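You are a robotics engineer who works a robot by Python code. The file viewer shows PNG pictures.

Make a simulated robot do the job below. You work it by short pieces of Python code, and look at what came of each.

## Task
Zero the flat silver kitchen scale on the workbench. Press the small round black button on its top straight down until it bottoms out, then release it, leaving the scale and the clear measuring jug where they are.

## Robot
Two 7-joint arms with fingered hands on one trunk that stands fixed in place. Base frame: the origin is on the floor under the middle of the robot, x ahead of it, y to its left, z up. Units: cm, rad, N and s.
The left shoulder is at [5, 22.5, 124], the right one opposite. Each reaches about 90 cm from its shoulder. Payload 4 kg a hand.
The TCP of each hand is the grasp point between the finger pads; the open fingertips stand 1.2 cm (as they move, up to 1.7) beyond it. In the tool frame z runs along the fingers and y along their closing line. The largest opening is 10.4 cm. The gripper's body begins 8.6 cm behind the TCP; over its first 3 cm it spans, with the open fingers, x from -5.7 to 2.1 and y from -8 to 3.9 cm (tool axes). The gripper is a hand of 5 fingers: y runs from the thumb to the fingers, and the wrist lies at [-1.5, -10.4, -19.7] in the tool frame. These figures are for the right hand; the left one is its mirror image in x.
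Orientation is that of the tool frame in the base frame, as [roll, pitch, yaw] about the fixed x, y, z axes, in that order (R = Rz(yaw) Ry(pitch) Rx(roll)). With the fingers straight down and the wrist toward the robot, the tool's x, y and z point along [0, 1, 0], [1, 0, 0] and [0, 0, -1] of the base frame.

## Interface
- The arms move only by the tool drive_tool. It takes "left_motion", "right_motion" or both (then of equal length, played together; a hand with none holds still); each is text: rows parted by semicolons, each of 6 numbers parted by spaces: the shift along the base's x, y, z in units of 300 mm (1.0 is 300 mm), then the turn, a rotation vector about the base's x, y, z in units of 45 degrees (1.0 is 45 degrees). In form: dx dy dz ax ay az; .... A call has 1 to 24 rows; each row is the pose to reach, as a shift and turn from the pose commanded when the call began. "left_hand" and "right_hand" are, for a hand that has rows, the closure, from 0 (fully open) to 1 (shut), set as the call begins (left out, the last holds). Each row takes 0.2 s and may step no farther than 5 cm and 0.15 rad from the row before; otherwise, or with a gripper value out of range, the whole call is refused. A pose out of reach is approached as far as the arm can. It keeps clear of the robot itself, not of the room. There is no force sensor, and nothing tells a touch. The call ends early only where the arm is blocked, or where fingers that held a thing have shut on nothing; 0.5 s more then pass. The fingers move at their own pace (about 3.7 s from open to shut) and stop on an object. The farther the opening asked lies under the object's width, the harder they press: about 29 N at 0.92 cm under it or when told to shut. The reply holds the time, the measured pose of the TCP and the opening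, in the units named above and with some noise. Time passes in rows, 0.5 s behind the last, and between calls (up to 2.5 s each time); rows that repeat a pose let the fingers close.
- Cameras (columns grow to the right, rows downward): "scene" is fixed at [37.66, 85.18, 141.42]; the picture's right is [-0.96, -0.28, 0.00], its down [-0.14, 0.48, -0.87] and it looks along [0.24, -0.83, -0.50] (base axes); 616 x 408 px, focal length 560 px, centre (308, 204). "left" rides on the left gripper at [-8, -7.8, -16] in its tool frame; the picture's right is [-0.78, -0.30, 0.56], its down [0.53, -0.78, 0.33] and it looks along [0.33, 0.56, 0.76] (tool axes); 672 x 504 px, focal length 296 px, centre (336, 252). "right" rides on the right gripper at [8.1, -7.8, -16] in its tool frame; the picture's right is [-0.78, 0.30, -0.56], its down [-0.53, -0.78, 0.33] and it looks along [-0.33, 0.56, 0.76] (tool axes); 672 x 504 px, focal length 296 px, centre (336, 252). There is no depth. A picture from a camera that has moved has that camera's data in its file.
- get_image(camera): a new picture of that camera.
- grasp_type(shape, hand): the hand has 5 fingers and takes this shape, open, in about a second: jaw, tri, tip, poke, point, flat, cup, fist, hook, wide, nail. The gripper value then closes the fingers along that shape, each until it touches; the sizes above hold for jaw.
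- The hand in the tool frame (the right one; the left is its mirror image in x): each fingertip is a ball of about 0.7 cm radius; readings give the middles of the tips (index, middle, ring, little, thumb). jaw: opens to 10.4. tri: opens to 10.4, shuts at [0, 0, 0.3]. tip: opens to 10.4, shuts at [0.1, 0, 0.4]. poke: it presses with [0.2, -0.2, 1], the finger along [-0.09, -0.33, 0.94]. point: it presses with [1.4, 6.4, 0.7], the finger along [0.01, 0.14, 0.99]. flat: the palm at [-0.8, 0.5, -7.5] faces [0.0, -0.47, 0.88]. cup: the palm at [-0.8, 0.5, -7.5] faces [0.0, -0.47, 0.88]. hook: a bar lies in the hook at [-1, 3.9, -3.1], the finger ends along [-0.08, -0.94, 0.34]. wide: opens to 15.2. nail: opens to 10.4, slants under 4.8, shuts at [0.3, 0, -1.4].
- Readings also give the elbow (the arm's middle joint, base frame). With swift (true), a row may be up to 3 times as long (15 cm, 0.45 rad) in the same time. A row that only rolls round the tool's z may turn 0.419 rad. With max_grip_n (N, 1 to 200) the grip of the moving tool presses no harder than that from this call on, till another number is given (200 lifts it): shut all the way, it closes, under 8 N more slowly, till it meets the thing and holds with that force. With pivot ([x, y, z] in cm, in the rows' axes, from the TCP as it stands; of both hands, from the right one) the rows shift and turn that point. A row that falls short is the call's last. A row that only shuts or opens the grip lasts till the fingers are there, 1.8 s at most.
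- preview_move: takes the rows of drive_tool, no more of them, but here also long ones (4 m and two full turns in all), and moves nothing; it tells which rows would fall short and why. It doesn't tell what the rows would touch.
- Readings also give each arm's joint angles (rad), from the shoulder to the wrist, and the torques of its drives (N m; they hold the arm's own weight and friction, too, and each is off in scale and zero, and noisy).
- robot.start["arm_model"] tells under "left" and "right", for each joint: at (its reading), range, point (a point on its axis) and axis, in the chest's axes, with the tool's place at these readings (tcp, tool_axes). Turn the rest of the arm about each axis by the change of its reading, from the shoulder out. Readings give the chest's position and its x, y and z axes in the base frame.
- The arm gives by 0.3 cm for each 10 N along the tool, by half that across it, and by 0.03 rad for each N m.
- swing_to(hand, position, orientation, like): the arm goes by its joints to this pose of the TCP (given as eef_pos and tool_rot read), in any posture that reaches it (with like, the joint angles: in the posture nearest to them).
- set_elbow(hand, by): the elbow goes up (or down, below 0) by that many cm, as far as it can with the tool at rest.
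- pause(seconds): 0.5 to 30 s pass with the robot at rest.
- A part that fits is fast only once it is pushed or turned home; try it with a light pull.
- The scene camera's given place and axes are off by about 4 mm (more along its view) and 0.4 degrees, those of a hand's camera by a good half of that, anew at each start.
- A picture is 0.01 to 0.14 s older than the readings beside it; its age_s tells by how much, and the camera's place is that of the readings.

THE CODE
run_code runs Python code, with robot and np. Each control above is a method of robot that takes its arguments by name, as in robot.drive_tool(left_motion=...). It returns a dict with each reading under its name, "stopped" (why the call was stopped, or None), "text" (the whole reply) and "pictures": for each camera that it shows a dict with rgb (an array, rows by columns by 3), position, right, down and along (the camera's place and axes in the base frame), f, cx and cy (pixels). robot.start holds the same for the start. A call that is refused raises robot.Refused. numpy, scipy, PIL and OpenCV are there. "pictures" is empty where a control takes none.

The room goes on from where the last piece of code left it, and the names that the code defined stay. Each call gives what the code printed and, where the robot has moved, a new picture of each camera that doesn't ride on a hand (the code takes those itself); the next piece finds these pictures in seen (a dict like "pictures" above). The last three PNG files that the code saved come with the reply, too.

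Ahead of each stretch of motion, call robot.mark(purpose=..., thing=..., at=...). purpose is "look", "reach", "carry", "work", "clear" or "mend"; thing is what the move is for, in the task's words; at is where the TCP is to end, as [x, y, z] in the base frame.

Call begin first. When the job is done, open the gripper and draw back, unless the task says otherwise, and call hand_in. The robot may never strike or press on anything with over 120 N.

Request:
begin()

```text
The code runs in /workdir/runs/start0.
clock: 0.0
left_eef_pos: [37.55, 38.84, 116.64]
left_tool_rot: [-3.141, -0.001, 2.039]
left_finger_gap: 10.35
left_shape: jaw
left_fingertips: [[-0.57, 5.78, 0.35], [1.08, 5.9, 0.46], [2.85, 6.02, 0.02], [4.32, 5.7, -1.89], [0.03, -5.89, 0.16]]
left_joint angles: [0.635, 1.73, -0.209, 2.389, 1.37, -1.541, 1.206]
left_joint torques: [4.42, 9.51, 5.27, -1.86, -0.84, 0.26, 0.05]
left_elbow: [3.64, 57.33, 129.03]
right_eef_pos: [53.38, 0.12, 110.2]
right_tool_rot: [3.141, 0.0, 2.037]
right_finger_gap: 10.4
right_shape: jaw
right_fingertips: [[0.61, 5.85, 0.33], [-1.22, 5.93, 0.36], [-2.77, 5.91, 0.01], [-4.27, 5.69, -1.93], [0.05, -5.94, 0.18]]
right_joint angles: [1.347, 0.438, -1.129, 1.88, 0.976, -1.529, 0.822]
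right_joint torques: [17.13, -0.02, 6.96, 1.09, -0.59, 0.62, -0.04]
right_elbow: [36.8, -35.69, 117.63]
chest position: [0.05, -0.01, 124.02]
chest axes: [[1.0, 0.0, 0.0], [0.0, 1.0, 0.0], [0.0, 0.0, 1.0]]
at 0 s; pictures: scene
```

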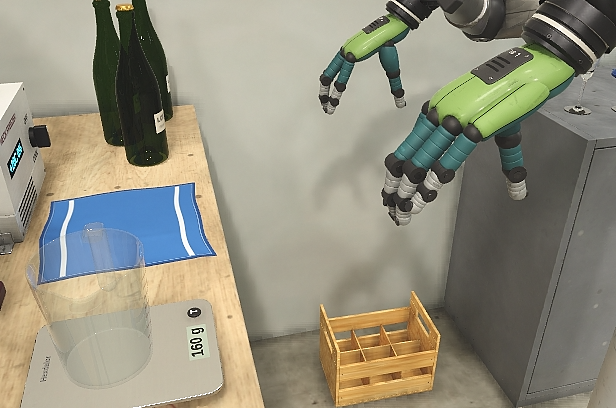

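```python
from PIL import Image
import json
print(robot.start.keys())
print(robot.start['arm_model'])
P={}
for c in ['scene','left','right']:
    r=robot.get_image(camera=c)
    p=r['pictures'][c]; P[c]=p
    print(c,{k:v for k,v in p.items() if k!='rgb'})
    Image.fromarray(p['rgb']).save(c+'.png')
im=Image.fromarray(P['scene']['rgb']).crop((0,200,308,408)).resize((1232,832),Image.LANCZOS); im.save('scene.png')
```

```text
dict_keys(['stopped', 'text', 'clock', 'left_eef_pos', 'left_tool_rot', 'left_finger_gap', 'left_shape', 'left_fingertips', 'left_joint angles', 'left_joint torques', 'left_elbow', 'right_eef_pos', 'right_tool_rot', 'right_finger_gap', 'right_shape', 'right_fingertips', 'right_joint angles', 'right_joint torques', 'right_elbow', 'chest position', 'chest axes', 'pictures', 'arm_model'])
{'left': {'at': [0.63547, 1.72962, -0.20961, 2.38866, 1.36973, -1.54113, 1.2055], 'range': [[-1.15192, 2.96706], [-0.40143, 2.56563], [-2.56563, 2.56563], [0.03491, 2.51327], [-2.86234, 2.86234], [-2.00713, 2.00713], [-3.00197, 3.00197]], 'point': [[5.0, 15.5, 0.0], [5.0, 22.5, 0.0], [4.02, 32.87, 1.34], [3.53, 57.13, 5.28], [12.02, 51.15, 8.08], [27.51, 35.49, 12.37], [30.46, 36.98, 7.98]], 'axis': [[0.0, -1.0, 0.0], [0.8047, 0.0, 0.5936], [0.0939, -0.9874, -0.1273], [0.4059, 0.1547, -0.9007], [-0.6902, 0.698, -0.1911], [-0.506, -0.6542, -0.5621], [-0.5376, -0.2704, 0.7987]], 'slides': [False, False, False, False, False, False, False], 'tcp': [37.51, 38.84, -7.35], 'tool_axes': [[-0.4493, 0.8934, 0.0001], [0.8934, 0.4493, -0.0001], [-0.0001, 0.0, -1.0]]}, 'right': {'at': [1.34705, 0.4379, -1.12993, 1.87937, 0.97634, -1.52961, 0.82257], 'range': [[-1.15192, 2.96706], [-0.40143, 2.56563], [-2.56563, 2.56563], [0.03491, 2.51327], [-2.86234, 2.86234], [-2.00713, 2.00713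], [-3.00197, 3.00197]], 'point': [[5.0, -15.5, 0.0], [5.0, -22.5, 0.0], [14.27, -26.95, -2.11], [36.84, -35.71, -6.37], [40.7, -26.42, -2.58], [44.7, -6.01, 5.87], [47.66, -4.53, 1.47]], 'axis': [[0.0, -1.0, 0.0], [-0.2219, 0.0, -0.9751], [0.883, -0.4241, -0.201], [0.0242, -0.3864, 0.922], [0.1784, 0.9091, 0.3764], [0.8285, -0.3451, 0.4411], [0.5378, 0.2703, -0.7986]], 'slides': [False, False, False, False, False, False, False], 'tcp': [53.36, 0.02, -13.86], 'tool_axes': [[-0.449, 0.8935, 0.0001], [0.8935, 0.449, 0.0001], [0.0, 0.0001, -1.0]]}}
scene {'position': array([ 37.66,  85.18, 141.42]), 'right': array([-0.9607, -0.2777,  0.    ]), 'down': array([-0.1376,  0.476 , -0.8686]), 'along': array([ 0.2412, -0.8344, -0.4955]), 'f': 560.5, 'cx': 308.0, 'cy': 204.0, 'age_s': 0.037}
left {'position': array([ 34.25,  28.23, 132.51]), 'right': array([ 0.0843, -0.8258, -0.5576]), 'down': array([-0.934 ,  0.1295, -0.333 ]), 'along': array([ 0.3472,  0.5489, -0.7603]), 'f': 295.5, 'cx': 336.0, 'cy': 252.0, 'age_s': 0.043}
right {'position': array([ 42.84,   3.68, 126.25]), 'right': array([ 0.6141, -0.5602,  0.5559]), 'down': array([-0.4532, -0.8269, -0.3329]), 'along': array([ 0.6462, -0.0475, -0.7617]), 'f': 295.5, 'cx': 336.0, 'cy': 252.0, 'age_s': 0.02}
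at 0 s; pictures: left.png, right.png, scene.png
```

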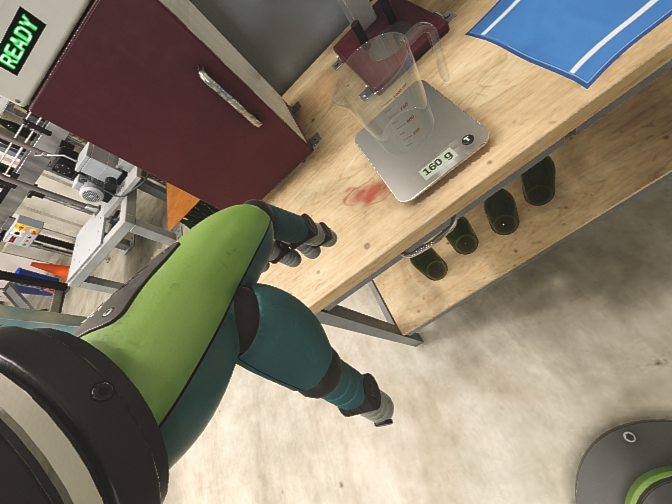

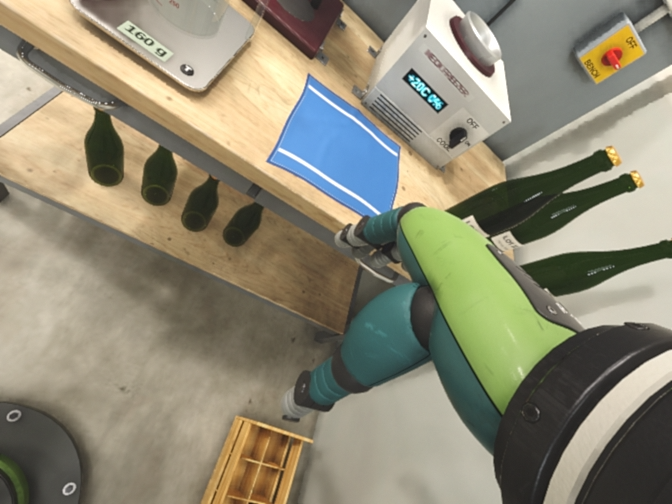

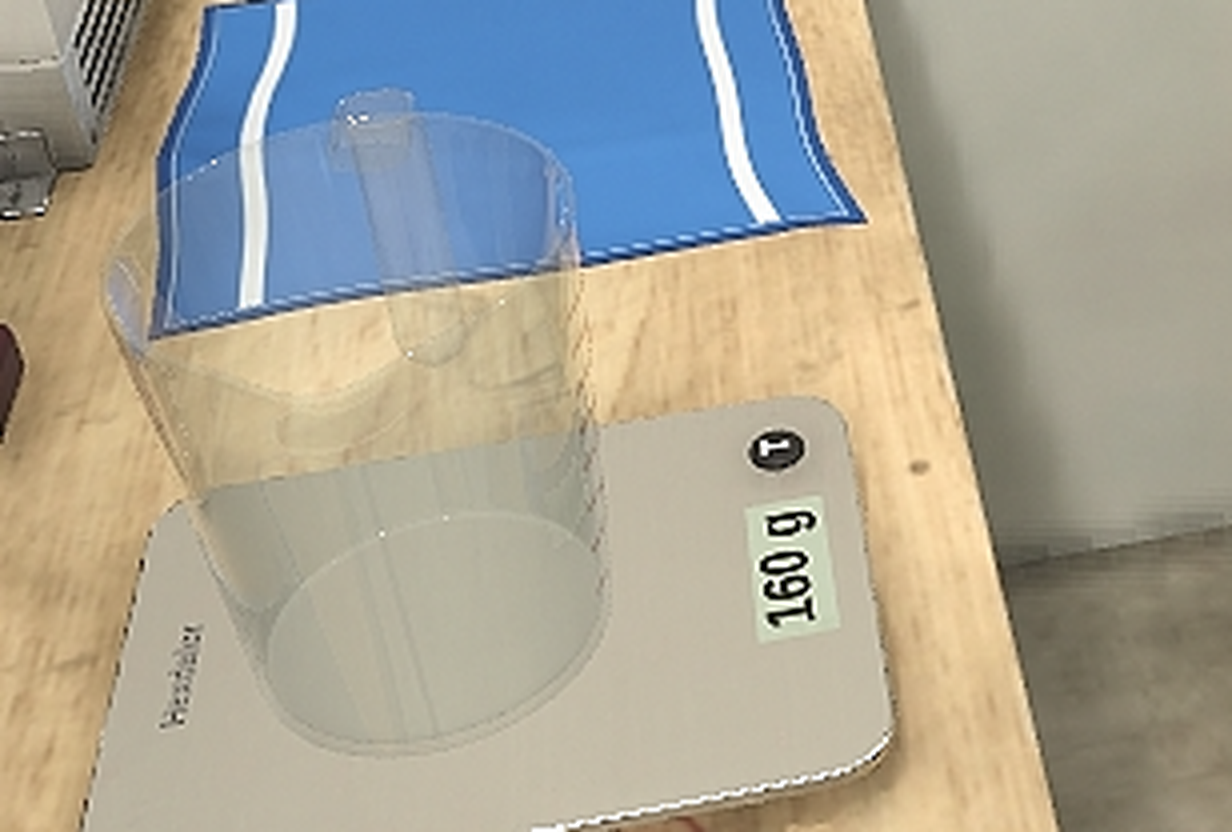

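```python
def crop(p,u,v,h,s,name):
    Image.fromarray(p['rgb']).crop((u-h,v-h,u+h,v+h)).resize((2*h*s,2*h*s),Image.BICUBIC).save(name)
crop(P['scene'],194,313,30,14,'a.png');crop(P['left'],467,140,30,14,'b.png');crop(P['right'],187,70,30,14,'c.png')
def ray(p,u,v):
    d=p['along']+p['right']*(u-p['cx'])/p['f']+p['down']*(v-p['cy'])/p['f']
    return p['position'],d/np.linalg.norm(d)
def tri(rs):
    A=np.zeros((3,3));b=np.zeros(3)
    for o,d in rs:
        M=np.eye(3)-np.outer(d,d);A+=M;b+=M@o
    x=np.linalg.solve(A,b)
    return x,[np.linalg.norm(np.cross(x-o,d)) for o,d in rs]
def proj(p,x):
    d=np.array(x)-p['position'];z=d@p['along']
    return np.array([p['cx']+p['f']*(d@p['right'])/z,p['cy']+p['f']*(d@p['down'])/z])
print(tri([ray(P['scene'],194.3,312.7),ray(P['left'],467.5,140),ray(P['right'],187,70)]))
```

```text
(array([68.09562364, 34.22152085, 92.02339615]), [np.float64(0.04209409437449203), np.float64(0.0876111289652889), np.float64(0.08641798336569699)])
at 0 s; pictures: a.png, b.png, c.png
```

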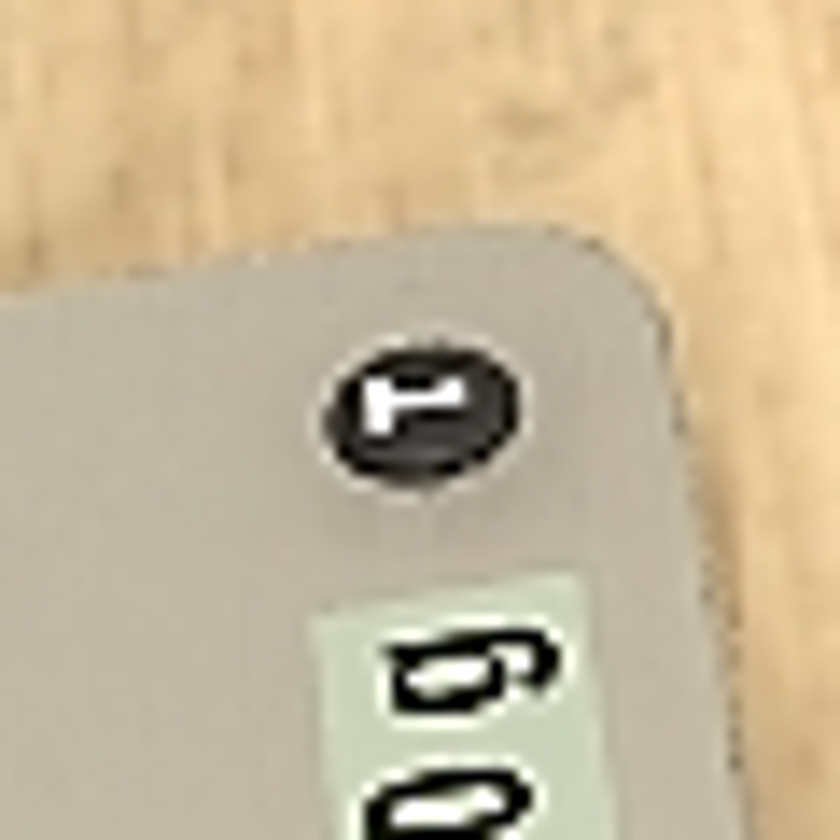

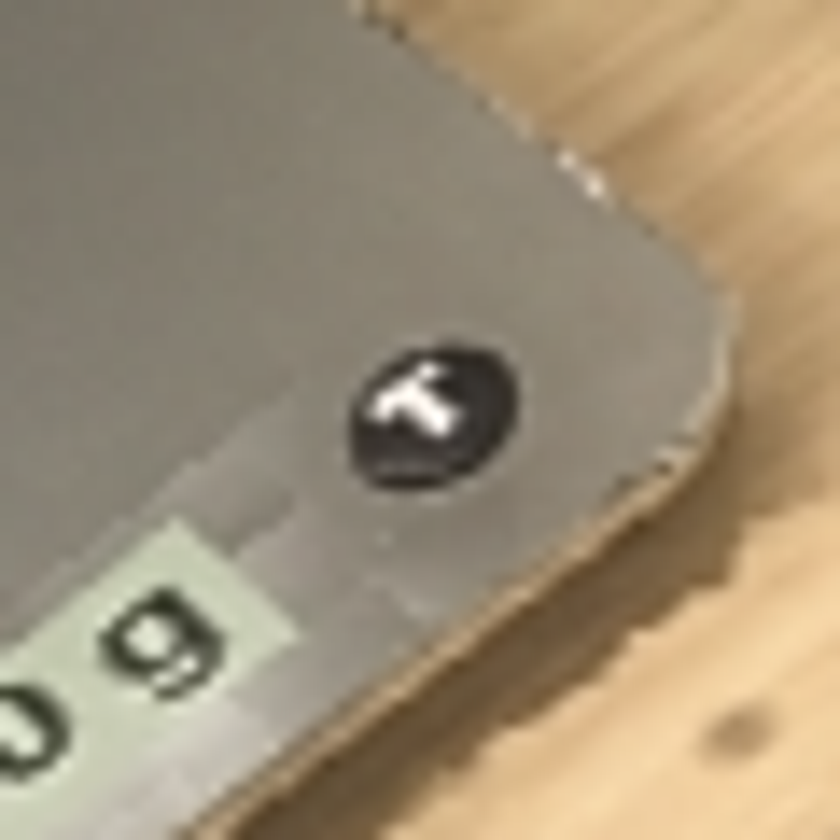

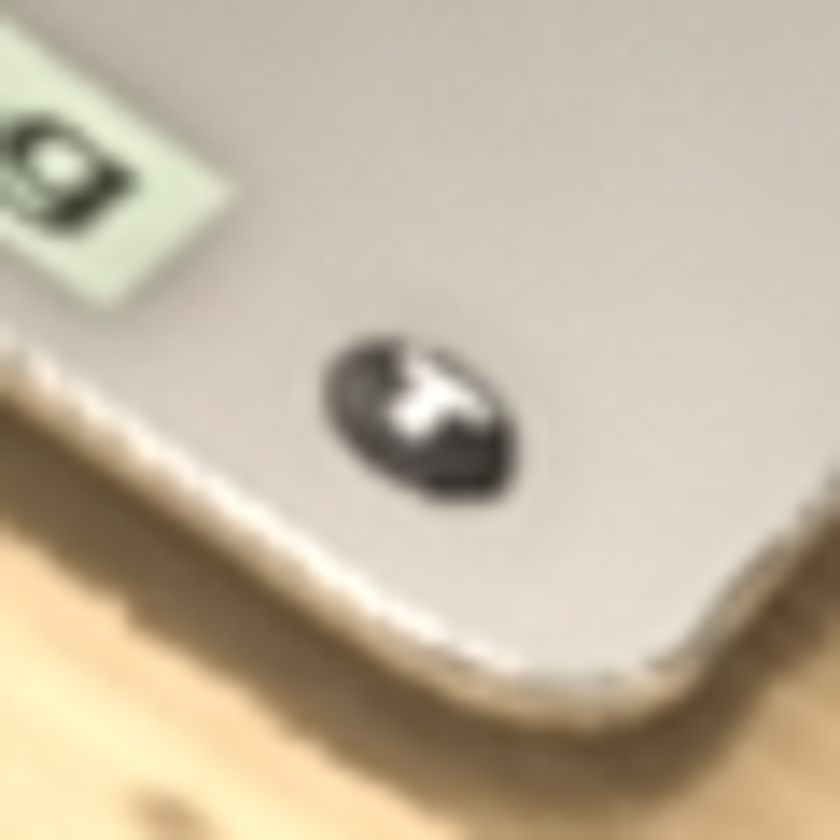

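```python
def cc(u0,v0,x,y,h=30,s=14): return (u0-h+x/s, v0-h+y/s)
S,L,Rr=P['scene'],P['left'],P['right']
for off in (0,-0.5):
  def T(a,b,c):
    return tri([ray(S,*(np.array(cc(194,313,*a))+off)),ray(L,*(np.array(cc(467,140,*b))+off)),ray(Rr,*(np.array(cc(187,70,*c))+off))])
  print('T',T((412,398),(420,402),(428,398)))
  print('disp far',T((311,617),(176,516),(237,188)))
  print('disp near',T((579,570),(299,637),(108,311)))
def onz(p,u,v,z):
    o,d=ray(p,u,v);return o+d*(z-o[2])/d[2]
for n,(x,y) in dict(jb_right=(610,600),jb_near=(400,755),jb_left=(255,660),jb_far=(445,515),c1=(835,400),c2=(890,755),c3=(160,510)).items():
    print(n,onz(S,x/4,200+y/4,91.8).round(1))
crop(L,410,100,100,5,'a.png');crop(Rr,170,80,100,5,'b.png')
```

```text
T (array([68.17270793, 34.25298489, 92.25000707]), [np.float64(0.04119346447336941), np.float64(0.07975599890453108), np.float64(0.08812548065545922)])
disp far (array([67.90358971, 36.95250283, 91.95325841]), [np.float64(0.02649201848922595), np.float64(0.07737040721253534), np.float64(0.08006273774567021)])
disp near (array([65.82444267, 35.69514949, 91.92061958]), [np.float64(0.05451818893931155), np.float64(0.10810527919960672), np.float64(0.09179844440241543)])
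T (array([68.17776477, 34.29754761, 92.33831001]), [np.float64(0.07524553451763644), np.float64(0.10474025982012147), np.float64(0.15596019685609364)])
disp far (array([67.90947385, 36.99453168, 92.04163721]), [np.float64(0.055888839407118515), np.float64(0.10942496537830776), np.float64(0.1494803954942695)])
disp near (array([65.83330072, 35.73627306, 92.00761382]), [np.float64(0.07763065961730362), np.float64(0.12547903672453736), np.float64(0.14320923577307446)])
jb_right [70.1 41.6 91.8]
jb_near [72.7 48.7 91.8]
jb_left [79.  46.8 91.8]
jb_far [77.1 39.7 91.8]
c1 [67.5 31.  91.8]
c2 [59.4 44.9 91.8]
c3 [86.1 42.1 91.8]
at 0 s; pictures: a.png, b.png
```

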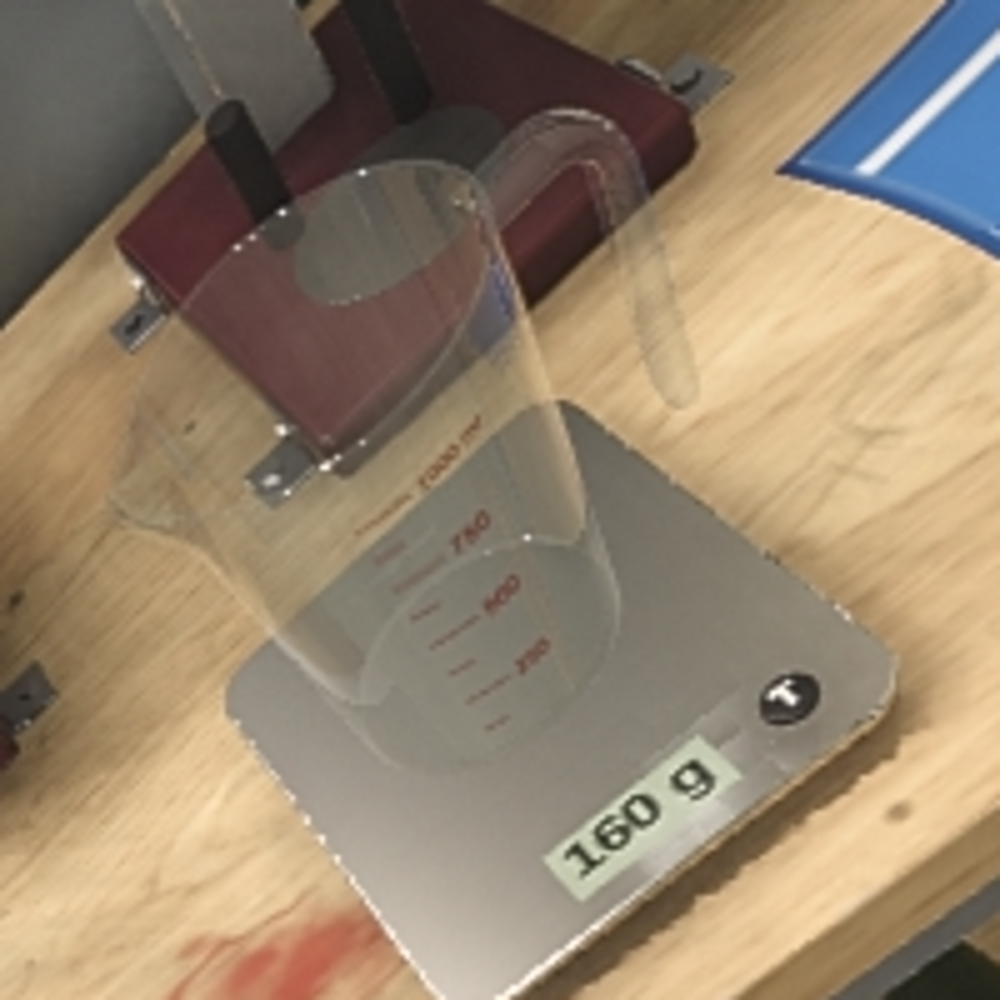

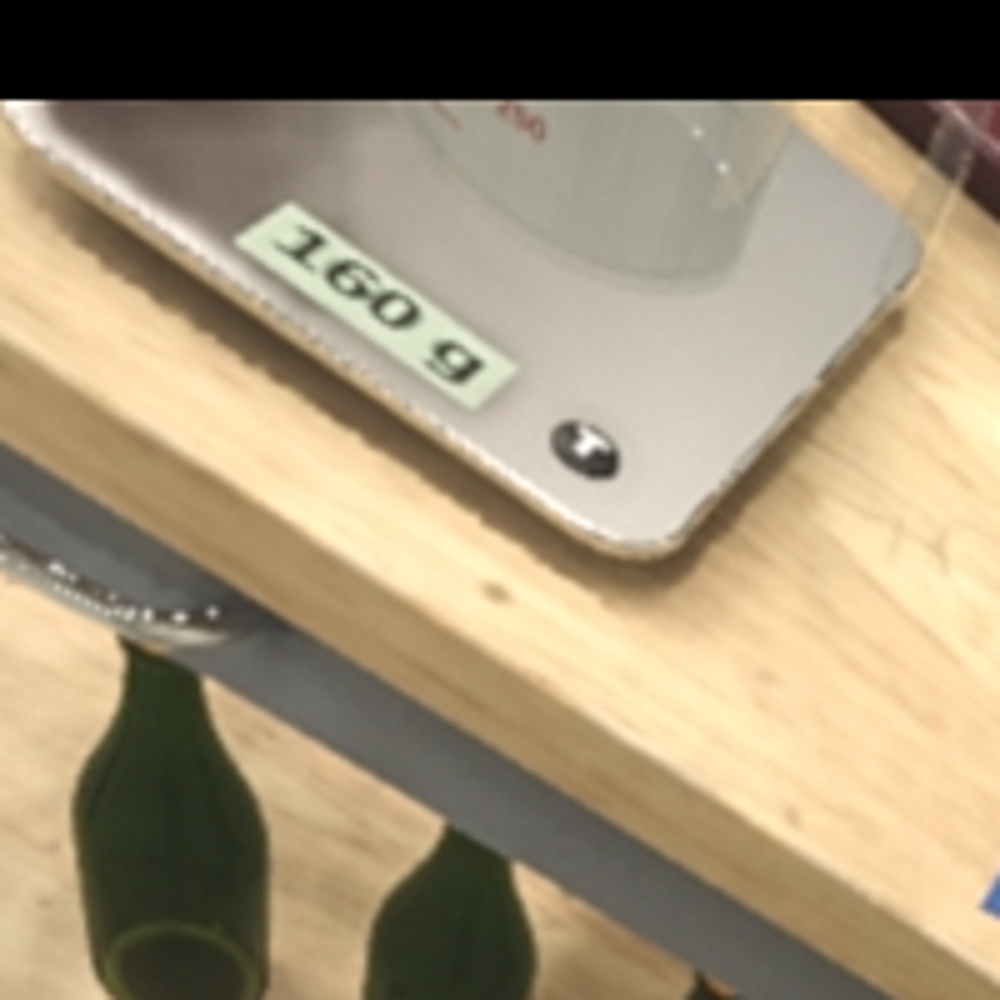

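```python
from scipy.spatial.transform import Rotation as Rot
print('handle top',tri([ray(S,375/4,200+100/4),ray(L,310+600/5,125/5)]))
print('spout',tri([ray(S,290/4,200+440/4),ray(L,310+110/5,505/5)]))
B=np.array([68.15,34.25,92.25])
robot.mark(purpose='reach',thing='small round black button of the kitchen scale',at=[68.0,34.3,97.0])
r=robot.grasp_type(shape='poke',hand='left')
print(r['text'])
p=robot.get_image(camera='left')['pictures']['left'];Image.fromarray(p['rgb']).save('left.png')
```

```text
handle top (array([ 79.41240871,  35.89847292, 104.56953758]), [np.float64(0.2341088377124724), np.float64(0.23410883771244964)])
spout (array([ 71.65804511,  50.85101629, 105.64380619]), [np.float64(0.32923800207959864), np.float64(0.32923800207961845)])
clock: 1.6
left_eef_pos: [37.54, 38.85, 116.65]
left_tool_rot: [-3.141, -0.001, 2.039]
left_finger_gap: 0.01
left_shape: poke
left_fingertips: [[0.05, 1.1, 0.66], [0.89, -0.29, -4.48], [2.47, -0.74, -5.06], [3.8, -0.97, -5.68], [-3.72, 3.89, -3.12]]
left_joint angles: [0.635, 1.73, -0.209, 2.389, 1.37, -1.541, 1.206]
left_joint torques: [4.06, 9.54, 5.39, -1.88, -0.87, 0.28, 0.0]
left_elbow: [3.64, 57.33, 129.03]
right_eef_pos: [53.38, 0.12, 110.2]
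right_tool_rot: [3.141, 0.0, 2.037]
right_finger_gap: 10.4
right_shape: jaw
right_fingertips: [[0.61, 5.85, 0.33], [-1.22, 5.93, 0.36], [-2.77, 5.91, 0.01], [-4.27, 5.69, -1.93], [0.05, -5.94, 0.18]]
right_joint angles: [1.347, 0.438, -1.129, 1.88, 0.976, -1.529, 0.822]
right_joint torques: [17.32, -0.59, 6.84, 1.39, -0.48, 0.5, 0.05]
right_elbow: [36.8, -35.69, 117.63]
chest position: [0.05, -0.01, 124.02]
chest axes: [[1.0, 0.0, 0.0], [0.0, 1.0, 0.0], [0.0, 0.0, 1.0]]
at 2 s; pictures: scene, left.png
```

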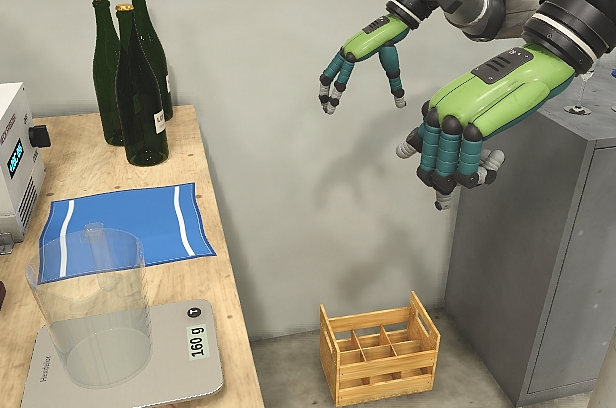

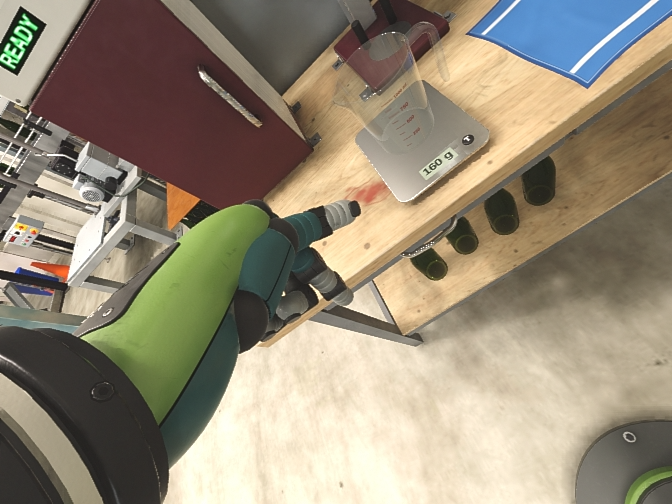

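```python
r=robot.get_image(camera='left');print(r['text'])
p=r['pictures']['left'];Image.fromarray(p['rgb']).save('left.png')
s=robot.get_image(camera='scene')['pictures']['scene'];crop(s,450,150,80,6,'a.png')
```

```text
taken
at 2 s; pictures: left.png, a.png
```

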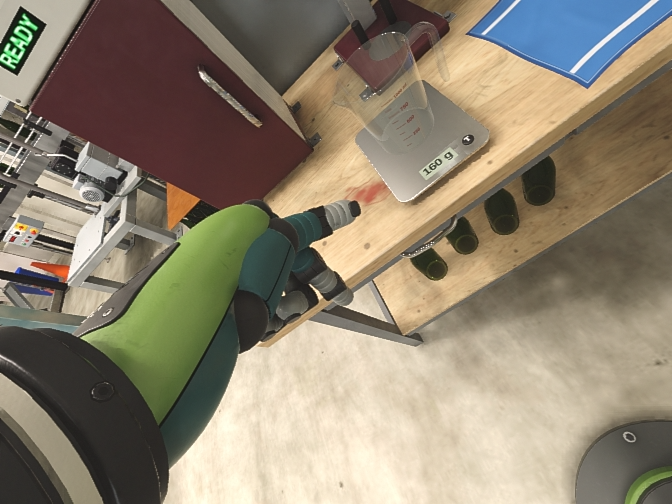

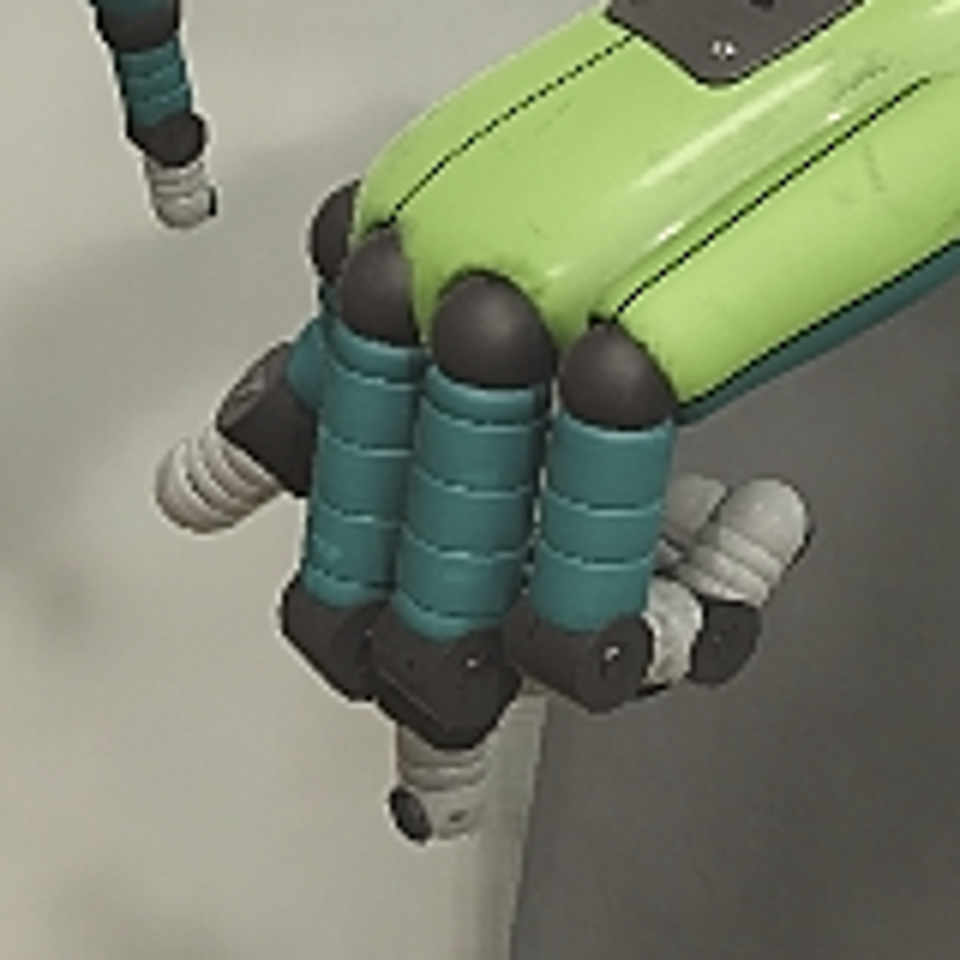

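```python
def RR(r,h='left'): return Rot.from_euler('xyz',r[h+'_tool_rot'])
cmd_p=np.array([37.54,38.85,116.65]); cmd_R=Rot.from_euler('xyz',[-3.141,-0.001,2.039])
Rg=cmd_R*Rot.from_rotvec([-np.radians(15),0,0])
print(Rg.as_matrix().round(3), Rg.apply([0.09,-0.27,0.95]))
tip=np.array([0.05,1.1,0.66])
hover=B+[0,0,0.7+3.0]-Rg.apply(tip)
def rows(p0,R0,p1,R1,n,smooth=True):
    rv=(R1*R0.inv()).as_rotvec();out=[]
    for i in range(1,n+1):
        t=i/n; s=t*t*(3-2*t) if smooth else t
        out.append(' '.join('%.5f'%v for v in np.r_[(p1-p0)*s/30,rv*s/(np.pi/4)]))
    return '; '.join(out)
m=rows(cmd_p,cmd_R,hover,Rg,14)
print(hover,robot.preview_move(left_motion=m)['text'])
print(robot.preview_move(left_motion=rows(cmd_p,cmd_R,hover-[0,0,4],Rg,14))['text'])
```

```text
[[-0.451  0.862  0.23 ]
 [ 0.892  0.436  0.117]
 [ 0.001  0.258 -0.966]] [-0.05489944  0.0741973  -0.98741117]
[67.07230301 33.64857381 96.3034908 ] every row is in reach
left fingertips at the last pose, as now bent (base frame): [[68.1, 34.2, 96.0], [65.3, 33.8, 100.6], [64.2, 35.0, 100.9], [63.2, 36.0, 101.6], [71.4, 31.7, 100.3]]
every row is in reach
left fingertips at the last pose, as now bent (base frame): [[68.1, 34.2, 92.0], [65.3, 33.8, 96.6], [64.2, 35.0, 96.9], [63.2, 36.0, 97.6], [71.4, 31.7, 96.3]]
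at 2 s; pictures: scene
```

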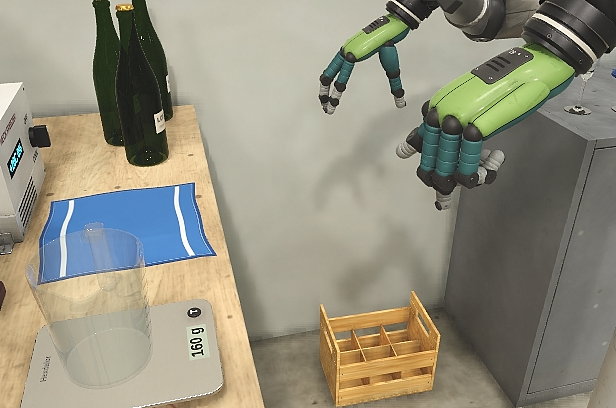

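```python
robot.mark(purpose='reach',thing='small round black button of the kitchen scale',at=hover.round(2).tolist())
r=robot.drive_tool(left_motion=m);print(r['text'])
cmd_p=hover.copy();cmd_R=Rg
def tipw(r): return np.array(r['left_eef_pos'])+RR(r).apply(r['left_fingertips'][0])
print('tip',tipw(r))
def look(r):
    l=robot.get_image(camera='left')['pictures']['left'];s=robot.get_image(camera='scene')['pictures']['scene'];q=robot.get_image(camera='right')['pictures']['right']
    for p,n in ((l,'a.png'),(s,'b.png'),(q,'c.png')):
        u,v=proj(p,B+[0,0,1.5]).round().astype(int)
        h,k=(80,6) if p is l else (48,10)
        print(n,'origin',u-h,v-h,'scale',k,'B',((proj(p,B)-[u-h,v-h])*k).round(),'tip',((proj(p,tipw(r))-[u-h,v-h])*k).round())
        crop(p,u,v,h,k,n)
    return l,s,q
l1,s1,q1=look(r)
```

```text
clock: 4.9
left_eef_pos: [66.79, 33.68, 96.38]
left_tool_rot: [2.881, -0.003, 2.037]
left_finger_gap: 0.01
left_shape: poke
left_fingertips: [[-0.34, 0.0, 0.27], [0.94, -0.36, -4.69], [2.49, -0.73, -5.47], [3.76, -0.87, -6.18], [-0.58, -0.39, -4.01]]
left_joint angles: [0.77, 0.721, -0.719, 1.637, 0.22, -1.346, 1.044]
left_joint torques: [14.43, 5.38, 5.84, 4.81, -0.97, 0.56, 0.07]
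left_elbow: [24.99, 44.49, 105.77]
right_eef_pos: [53.37, 0.13, 110.21]
right_tool_rot: [3.141, 0.0, 2.037]
right_finger_gap: 10.4
right_shape: jaw
right_fingertips: [[0.61, 5.85, 0.33], [-1.22, 5.93, 0.36], [-2.77, 5.91, 0.01], [-4.27, 5.69, -1.93], [0.05, -5.94, 0.18]]
right_joint angles: [1.347, 0.438, -1.129, 1.88, 0.976, -1.529, 0.822]
right_joint torques: [16.66, 0.89, 7.55, 1.0, -0.55, 0.47, 0.03]
right_elbow: [36.8, -35.69, 117.63]
left joints allow a turn about the tool's z of: [2.967, -2.618]
chest position: [0.04, 0.0, 124.02]
chest axes: [[1.0, 0.0, 0.0001], [0.0, 1.0, -0.0001], [-0.0001, 0.0001, 1.0]]
tip [67.00461928 33.40825487 96.11809706]
a.png origin 280 227 scale 6 B [550. 527.] tip [403. 482.]
b.png origin 144 255 scale 10 B [496. 568.] tip [575. 312.]
c.png origin 142 11 scale 10 B [457. 570.] tip [464. 383.]
at 5 s; pictures: scene, a.png, b.png, c.png
```

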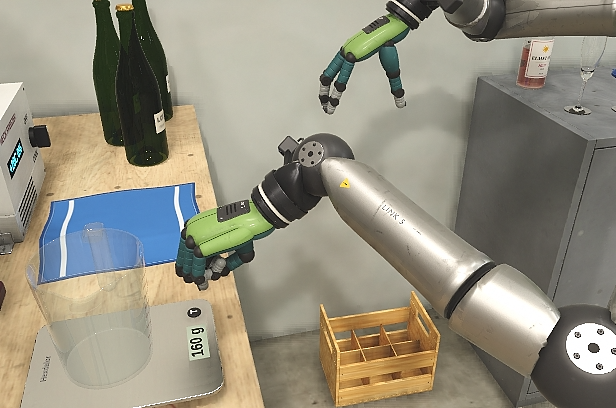

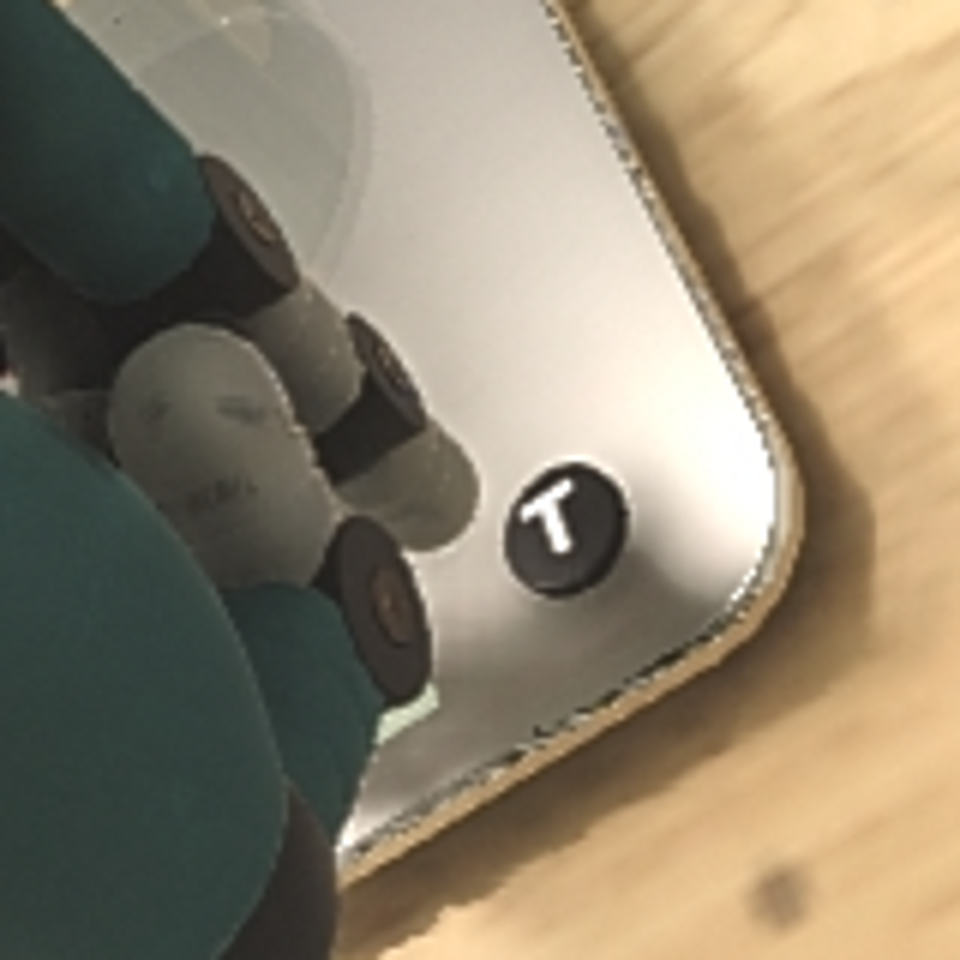

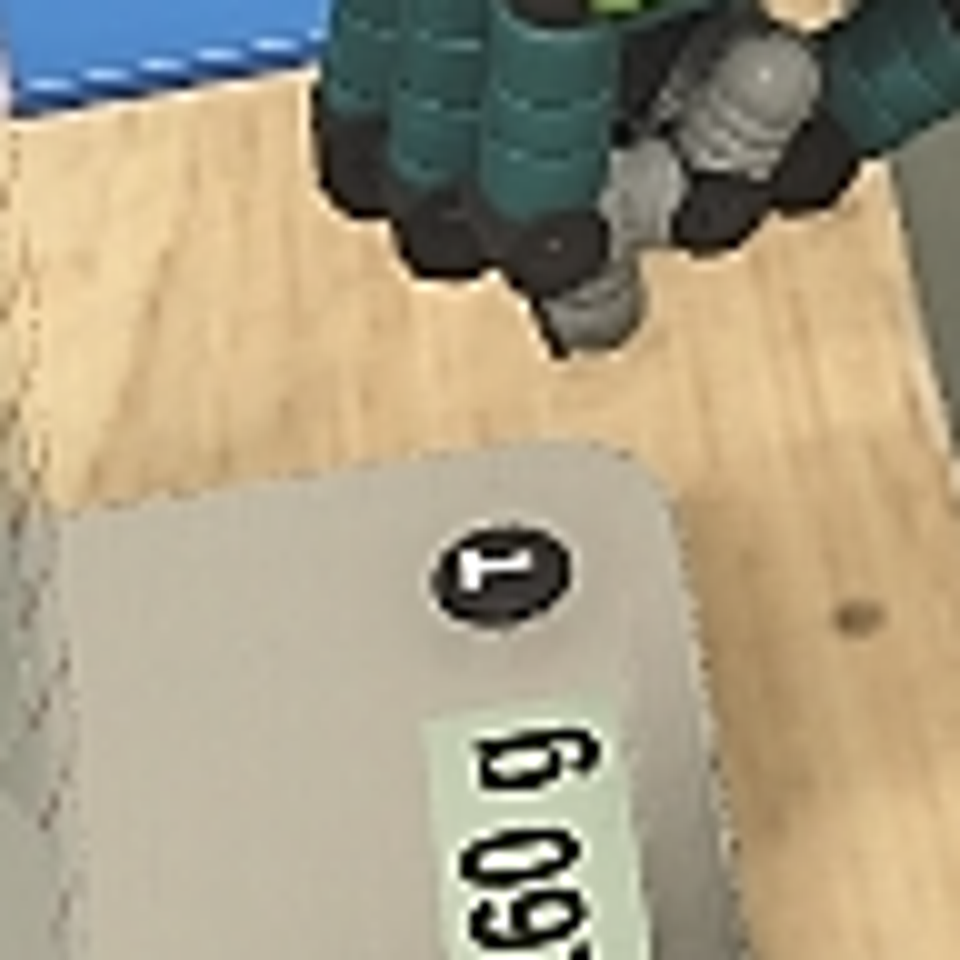

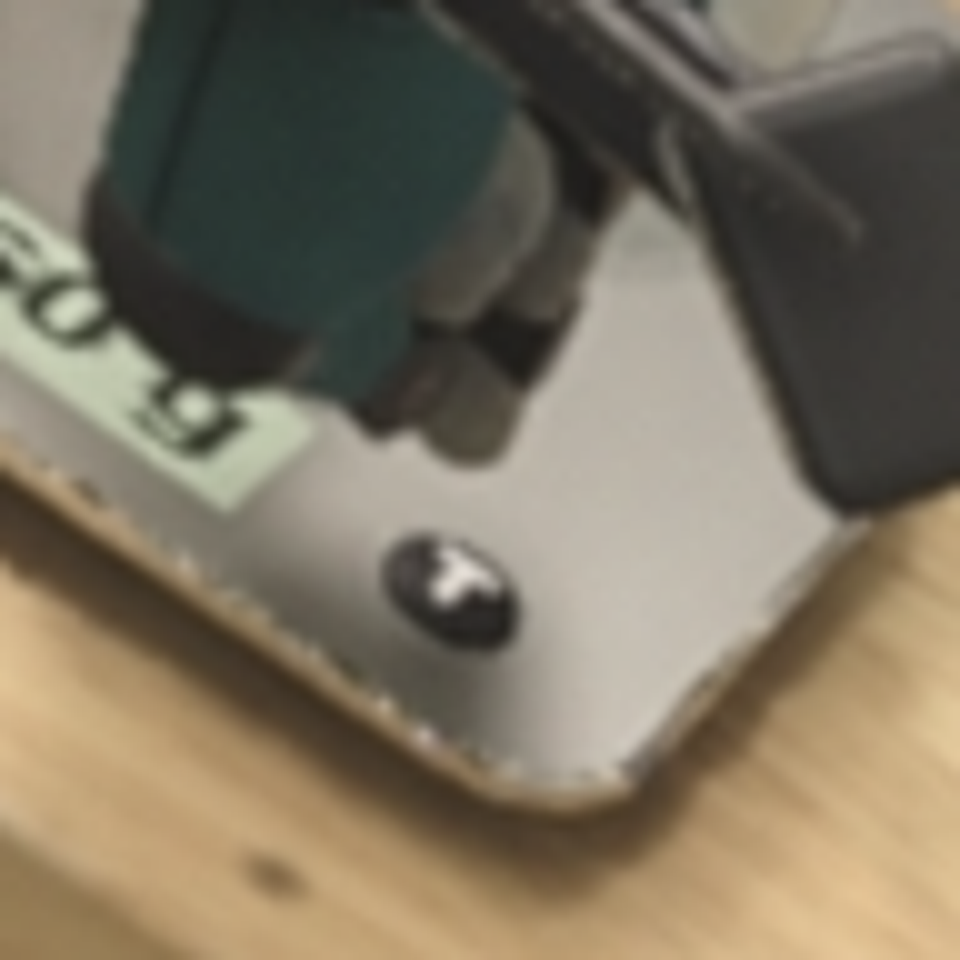

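```python
def T3(a,b,c): return tri([ray(l1,280+a[0]/6,227+a[1]/6),ray(s1,144+b[0]/10,255+b[1]/10),ray(q1,142+c[0]/10,11+c[1]/10)])
print('tip',T3((421,491),(597,305),(470,422)))
print('btn',T3((563,523),(500,568),(455,583)))
print('btn left only',tri([ray(l1,280+563/6,227+523/6),ray(L,*cc(467,140,432,408))]))
Rt=np.array([[-0.78,-0.30,0.56],[0.53,-0.78,0.33],[0.33,0.56,0.76]])
c0=Rot.from_euler('xyz',[-3.141,-0.001,2.039]).inv().apply(L['position']-np.array([37.55,38.84,116.64]))
print(c0,'tcp now',l1['position']-RR(r).apply(c0),cmd_p)
print(onz(l1,280+563/6,227+523/6,92.2))
print(robot.preview_move(left_motion='0 0 0 0 0 0')['text'])
```

```text
tip (array([66.87766918, 33.08035638, 96.01283836]), [np.float64(0.1047672519126359), np.float64(0.011273169494135529), np.float64(0.0995743028660171)])
btn (array([68.16491387, 34.14001478, 92.1336946 ]), [np.float64(0.07675366986129765), np.float64(0.012436207241604729), np.float64(0.08078371262744177)])
btn left only (array([68.31485033, 34.24484996, 91.9904979 ]), [np.float64(0.003381200876336612), np.float64(0.0033812008763511175)])
[ -7.96304463  -7.74238736 -15.87338522] tcp now [66.89863828 33.58002345 96.4713411 ] [67.07230301 33.64857381 96.3034908 ]
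[68.21572522 34.0887124  92.2       ]
every row is in reach
left fingertips at the last pose, as now bent (base frame): [[67.2, 33.4, 96.0], [65.2, 33.7, 100.7], [64.0, 34.9, 101.4], [63.2, 35.8, 102.1], [66.0, 32.5, 100.2]]
at 5 s; pictures: scene
```

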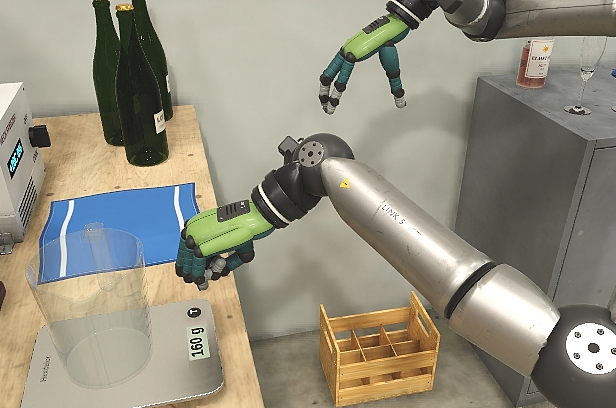

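```python
p2=cmd_p+[1.2,0.92,-2.3]
robot.mark(purpose='reach',thing='small round black button of the kitchen scale',at=p2.round(2).tolist())
r=robot.drive_tool(left_motion=rows(cmd_p,cmd_R,p2,cmd_R,4));cmd_p=p2;print(r['text'])
print('tip',tipw(r))
l2,s2,q2=look(r)
```

```text
clock: 6.0
left_eef_pos: [68.24, 34.6, 94.01]
left_tool_rot: [2.881, -0.003, 2.037]
left_finger_gap: 0.01
left_shape: poke
left_fingertips: [[-0.34, 0.0, 0.27], [0.94, -0.36, -4.69], [2.49, -0.73, -5.47], [3.76, -0.87, -6.18], [-0.58, -0.39, -4.01]]
left_joint angles: [0.761, 0.7, -0.726, 1.553, 0.201, -1.271, 1.038]
left_joint torques: [14.78, 5.39, 5.84, 5.07, -0.96, 0.48, 0.07]
left_elbow: [25.03, 43.75, 105.32]
right_eef_pos: [53.39, 0.12, 110.2]
right_tool_rot: [3.141, 0.0, 2.037]
right_finger_gap: 10.4
right_shape: jaw
right_fingertips: [[0.61, 5.85, 0.33], [-1.22, 5.93, 0.36], [-2.77, 5.91, 0.01], [-4.27, 5.69, -1.93], [0.05, -5.94, 0.18]]
right_joint angles: [1.347, 0.438, -1.129, 1.88, 0.976, -1.529, 0.822]
right_joint torques: [16.84, -0.47, 7.03, 0.42, -0.57, 0.64, -0.04]
right_elbow: [36.8, -35.69, 117.63]
left joints allow a turn about the tool's z of: [2.618, -2.094]
chest position: [0.06, -0.01, 124.02]
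chest axes: [[1.0, 0.0, -0.0001], [0.0, 1.0, 0.0], [0.0001, 0.0, 1.0]]
tip [68.45461928 34.32825487 93.74809706]
a.png origin 266 230 scale 6 B [562. 535.] tip [483. 455.]
b.png origin 144 255 scale 10 B [496. 568.] tip [461. 479.]
c.png origin 141 11 scale 10 B [465. 568.] tip [502. 472.]
at 6 s; pictures: scene, a.png, b.png, c.png
```

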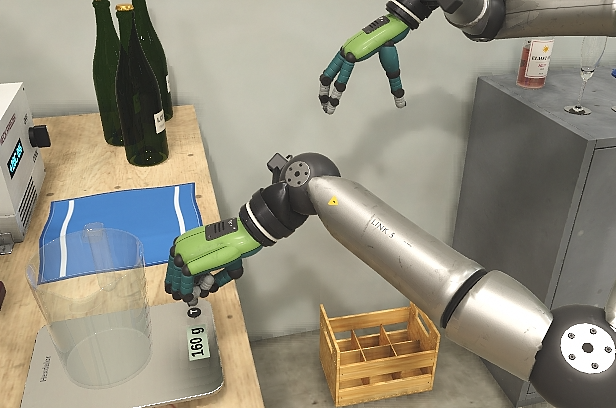

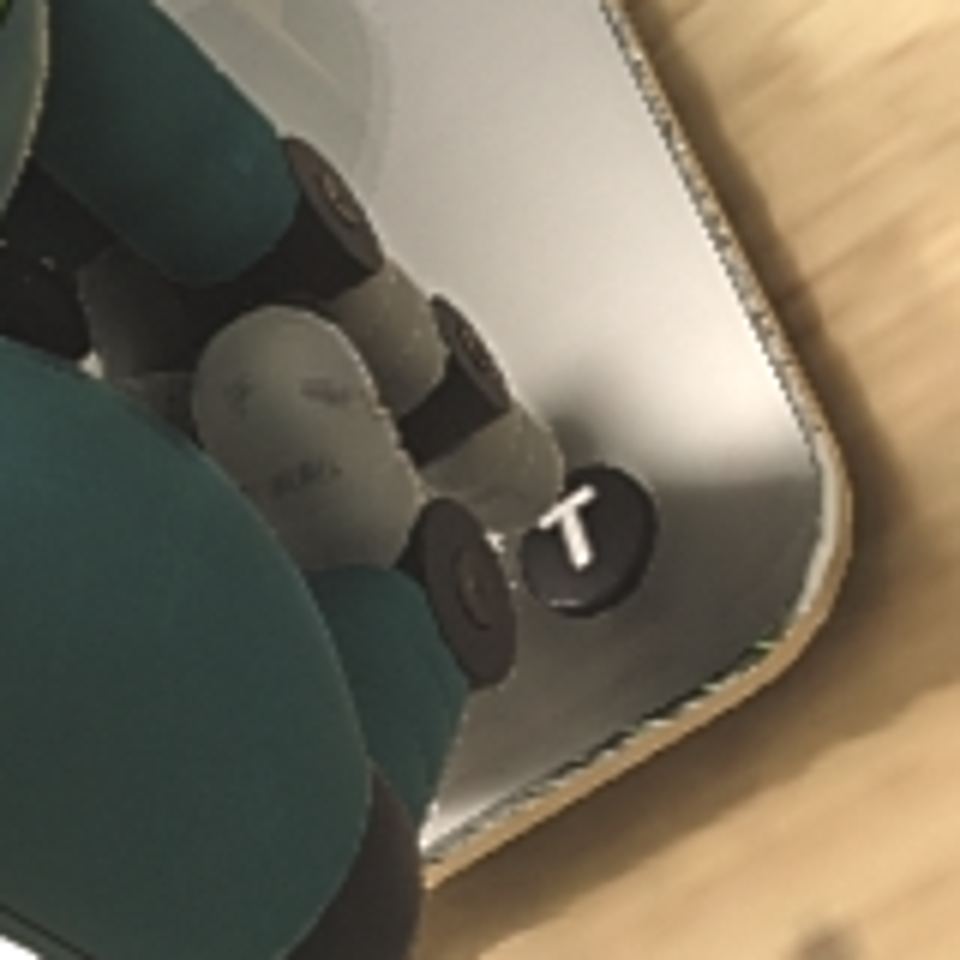

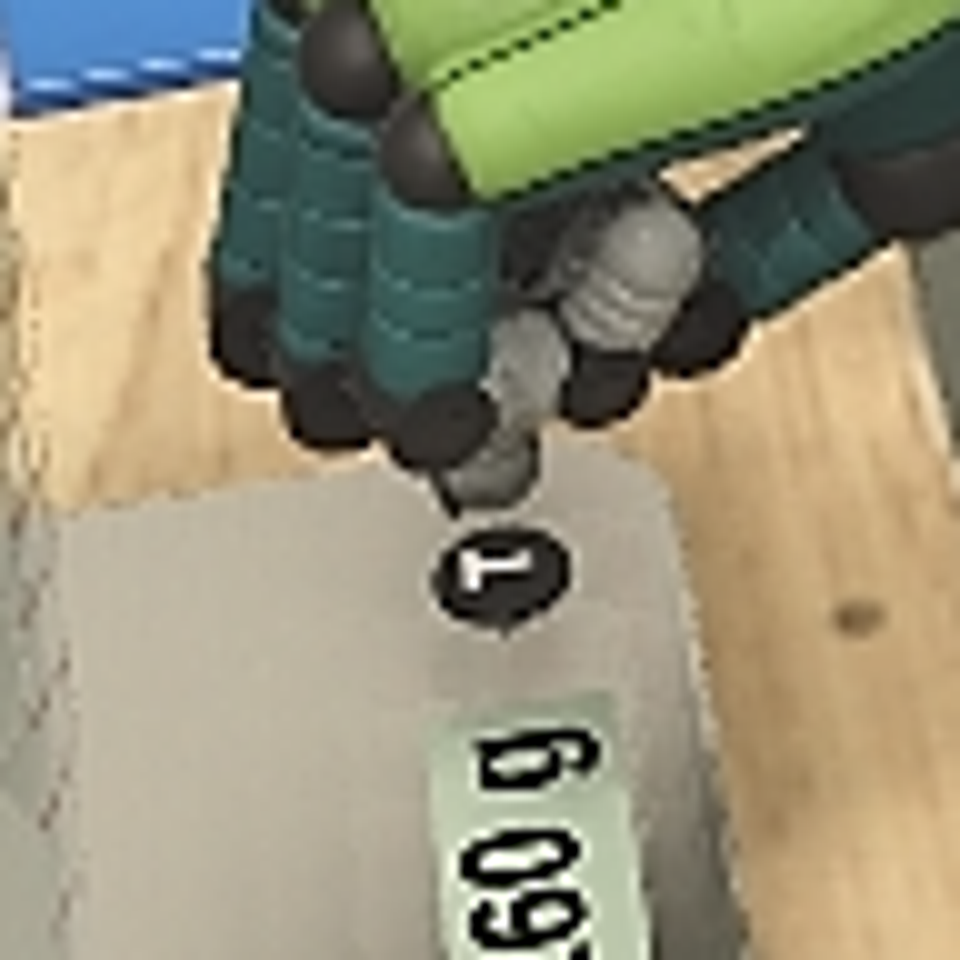

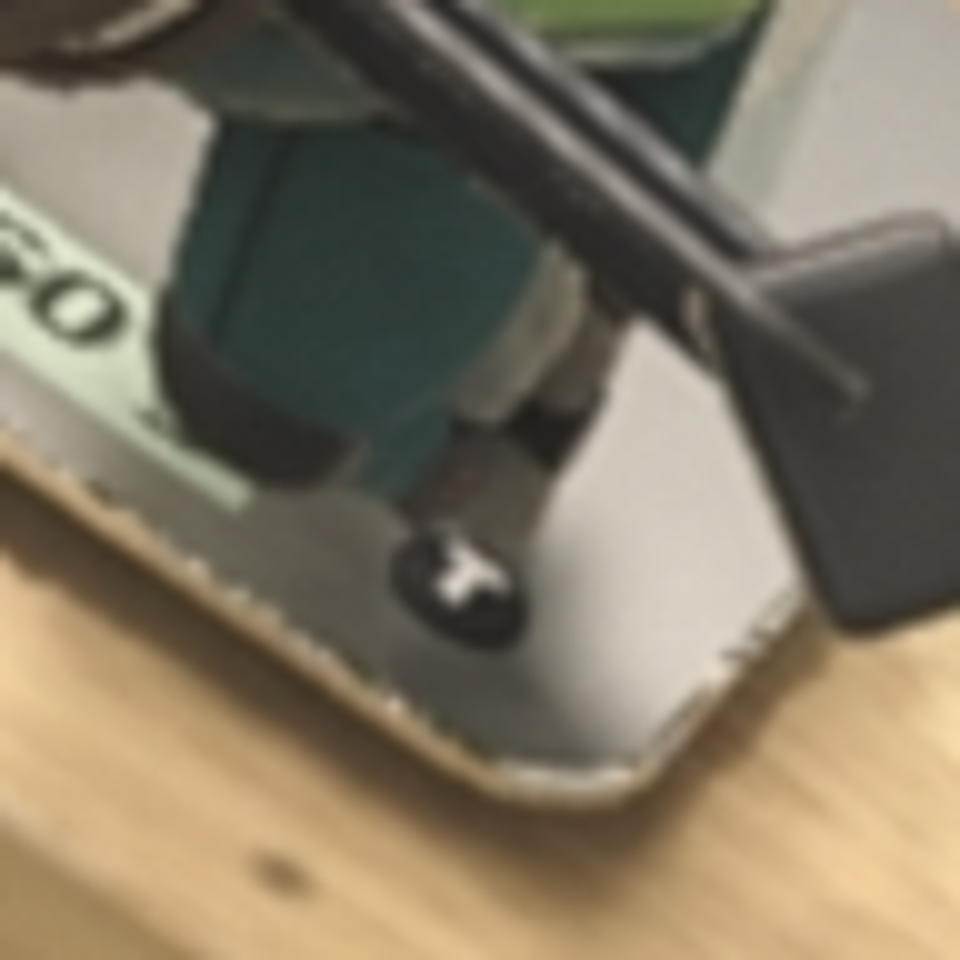

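```python
def T3(a,b,c): return tri([ray(l2,266+a[0]/6,230+a[1]/6),ray(s2,144+b[0]/10,255+b[1]/10),ray(q2,141+c[0]/10,11+c[1]/10)])
print('tip',T3((505,473),(492,463),(502,510)))
print('btn',T3((583,535),(500,568),(464,582)))
r_free=r
```

```text
tip (array([68.20436975, 33.89863241, 93.70515896]), [np.float64(0.07923924352300404), np.float64(0.023677273923087994), np.float64(0.0928990280301833)])
btn (array([68.15999037, 34.11546826, 92.10606349]), [np.float64(0.05839683551057069), np.float64(0.023353317576642326), np.float64(0.07323191800781284)])
at 6 s; pictures: none, as the robot has not moved
```

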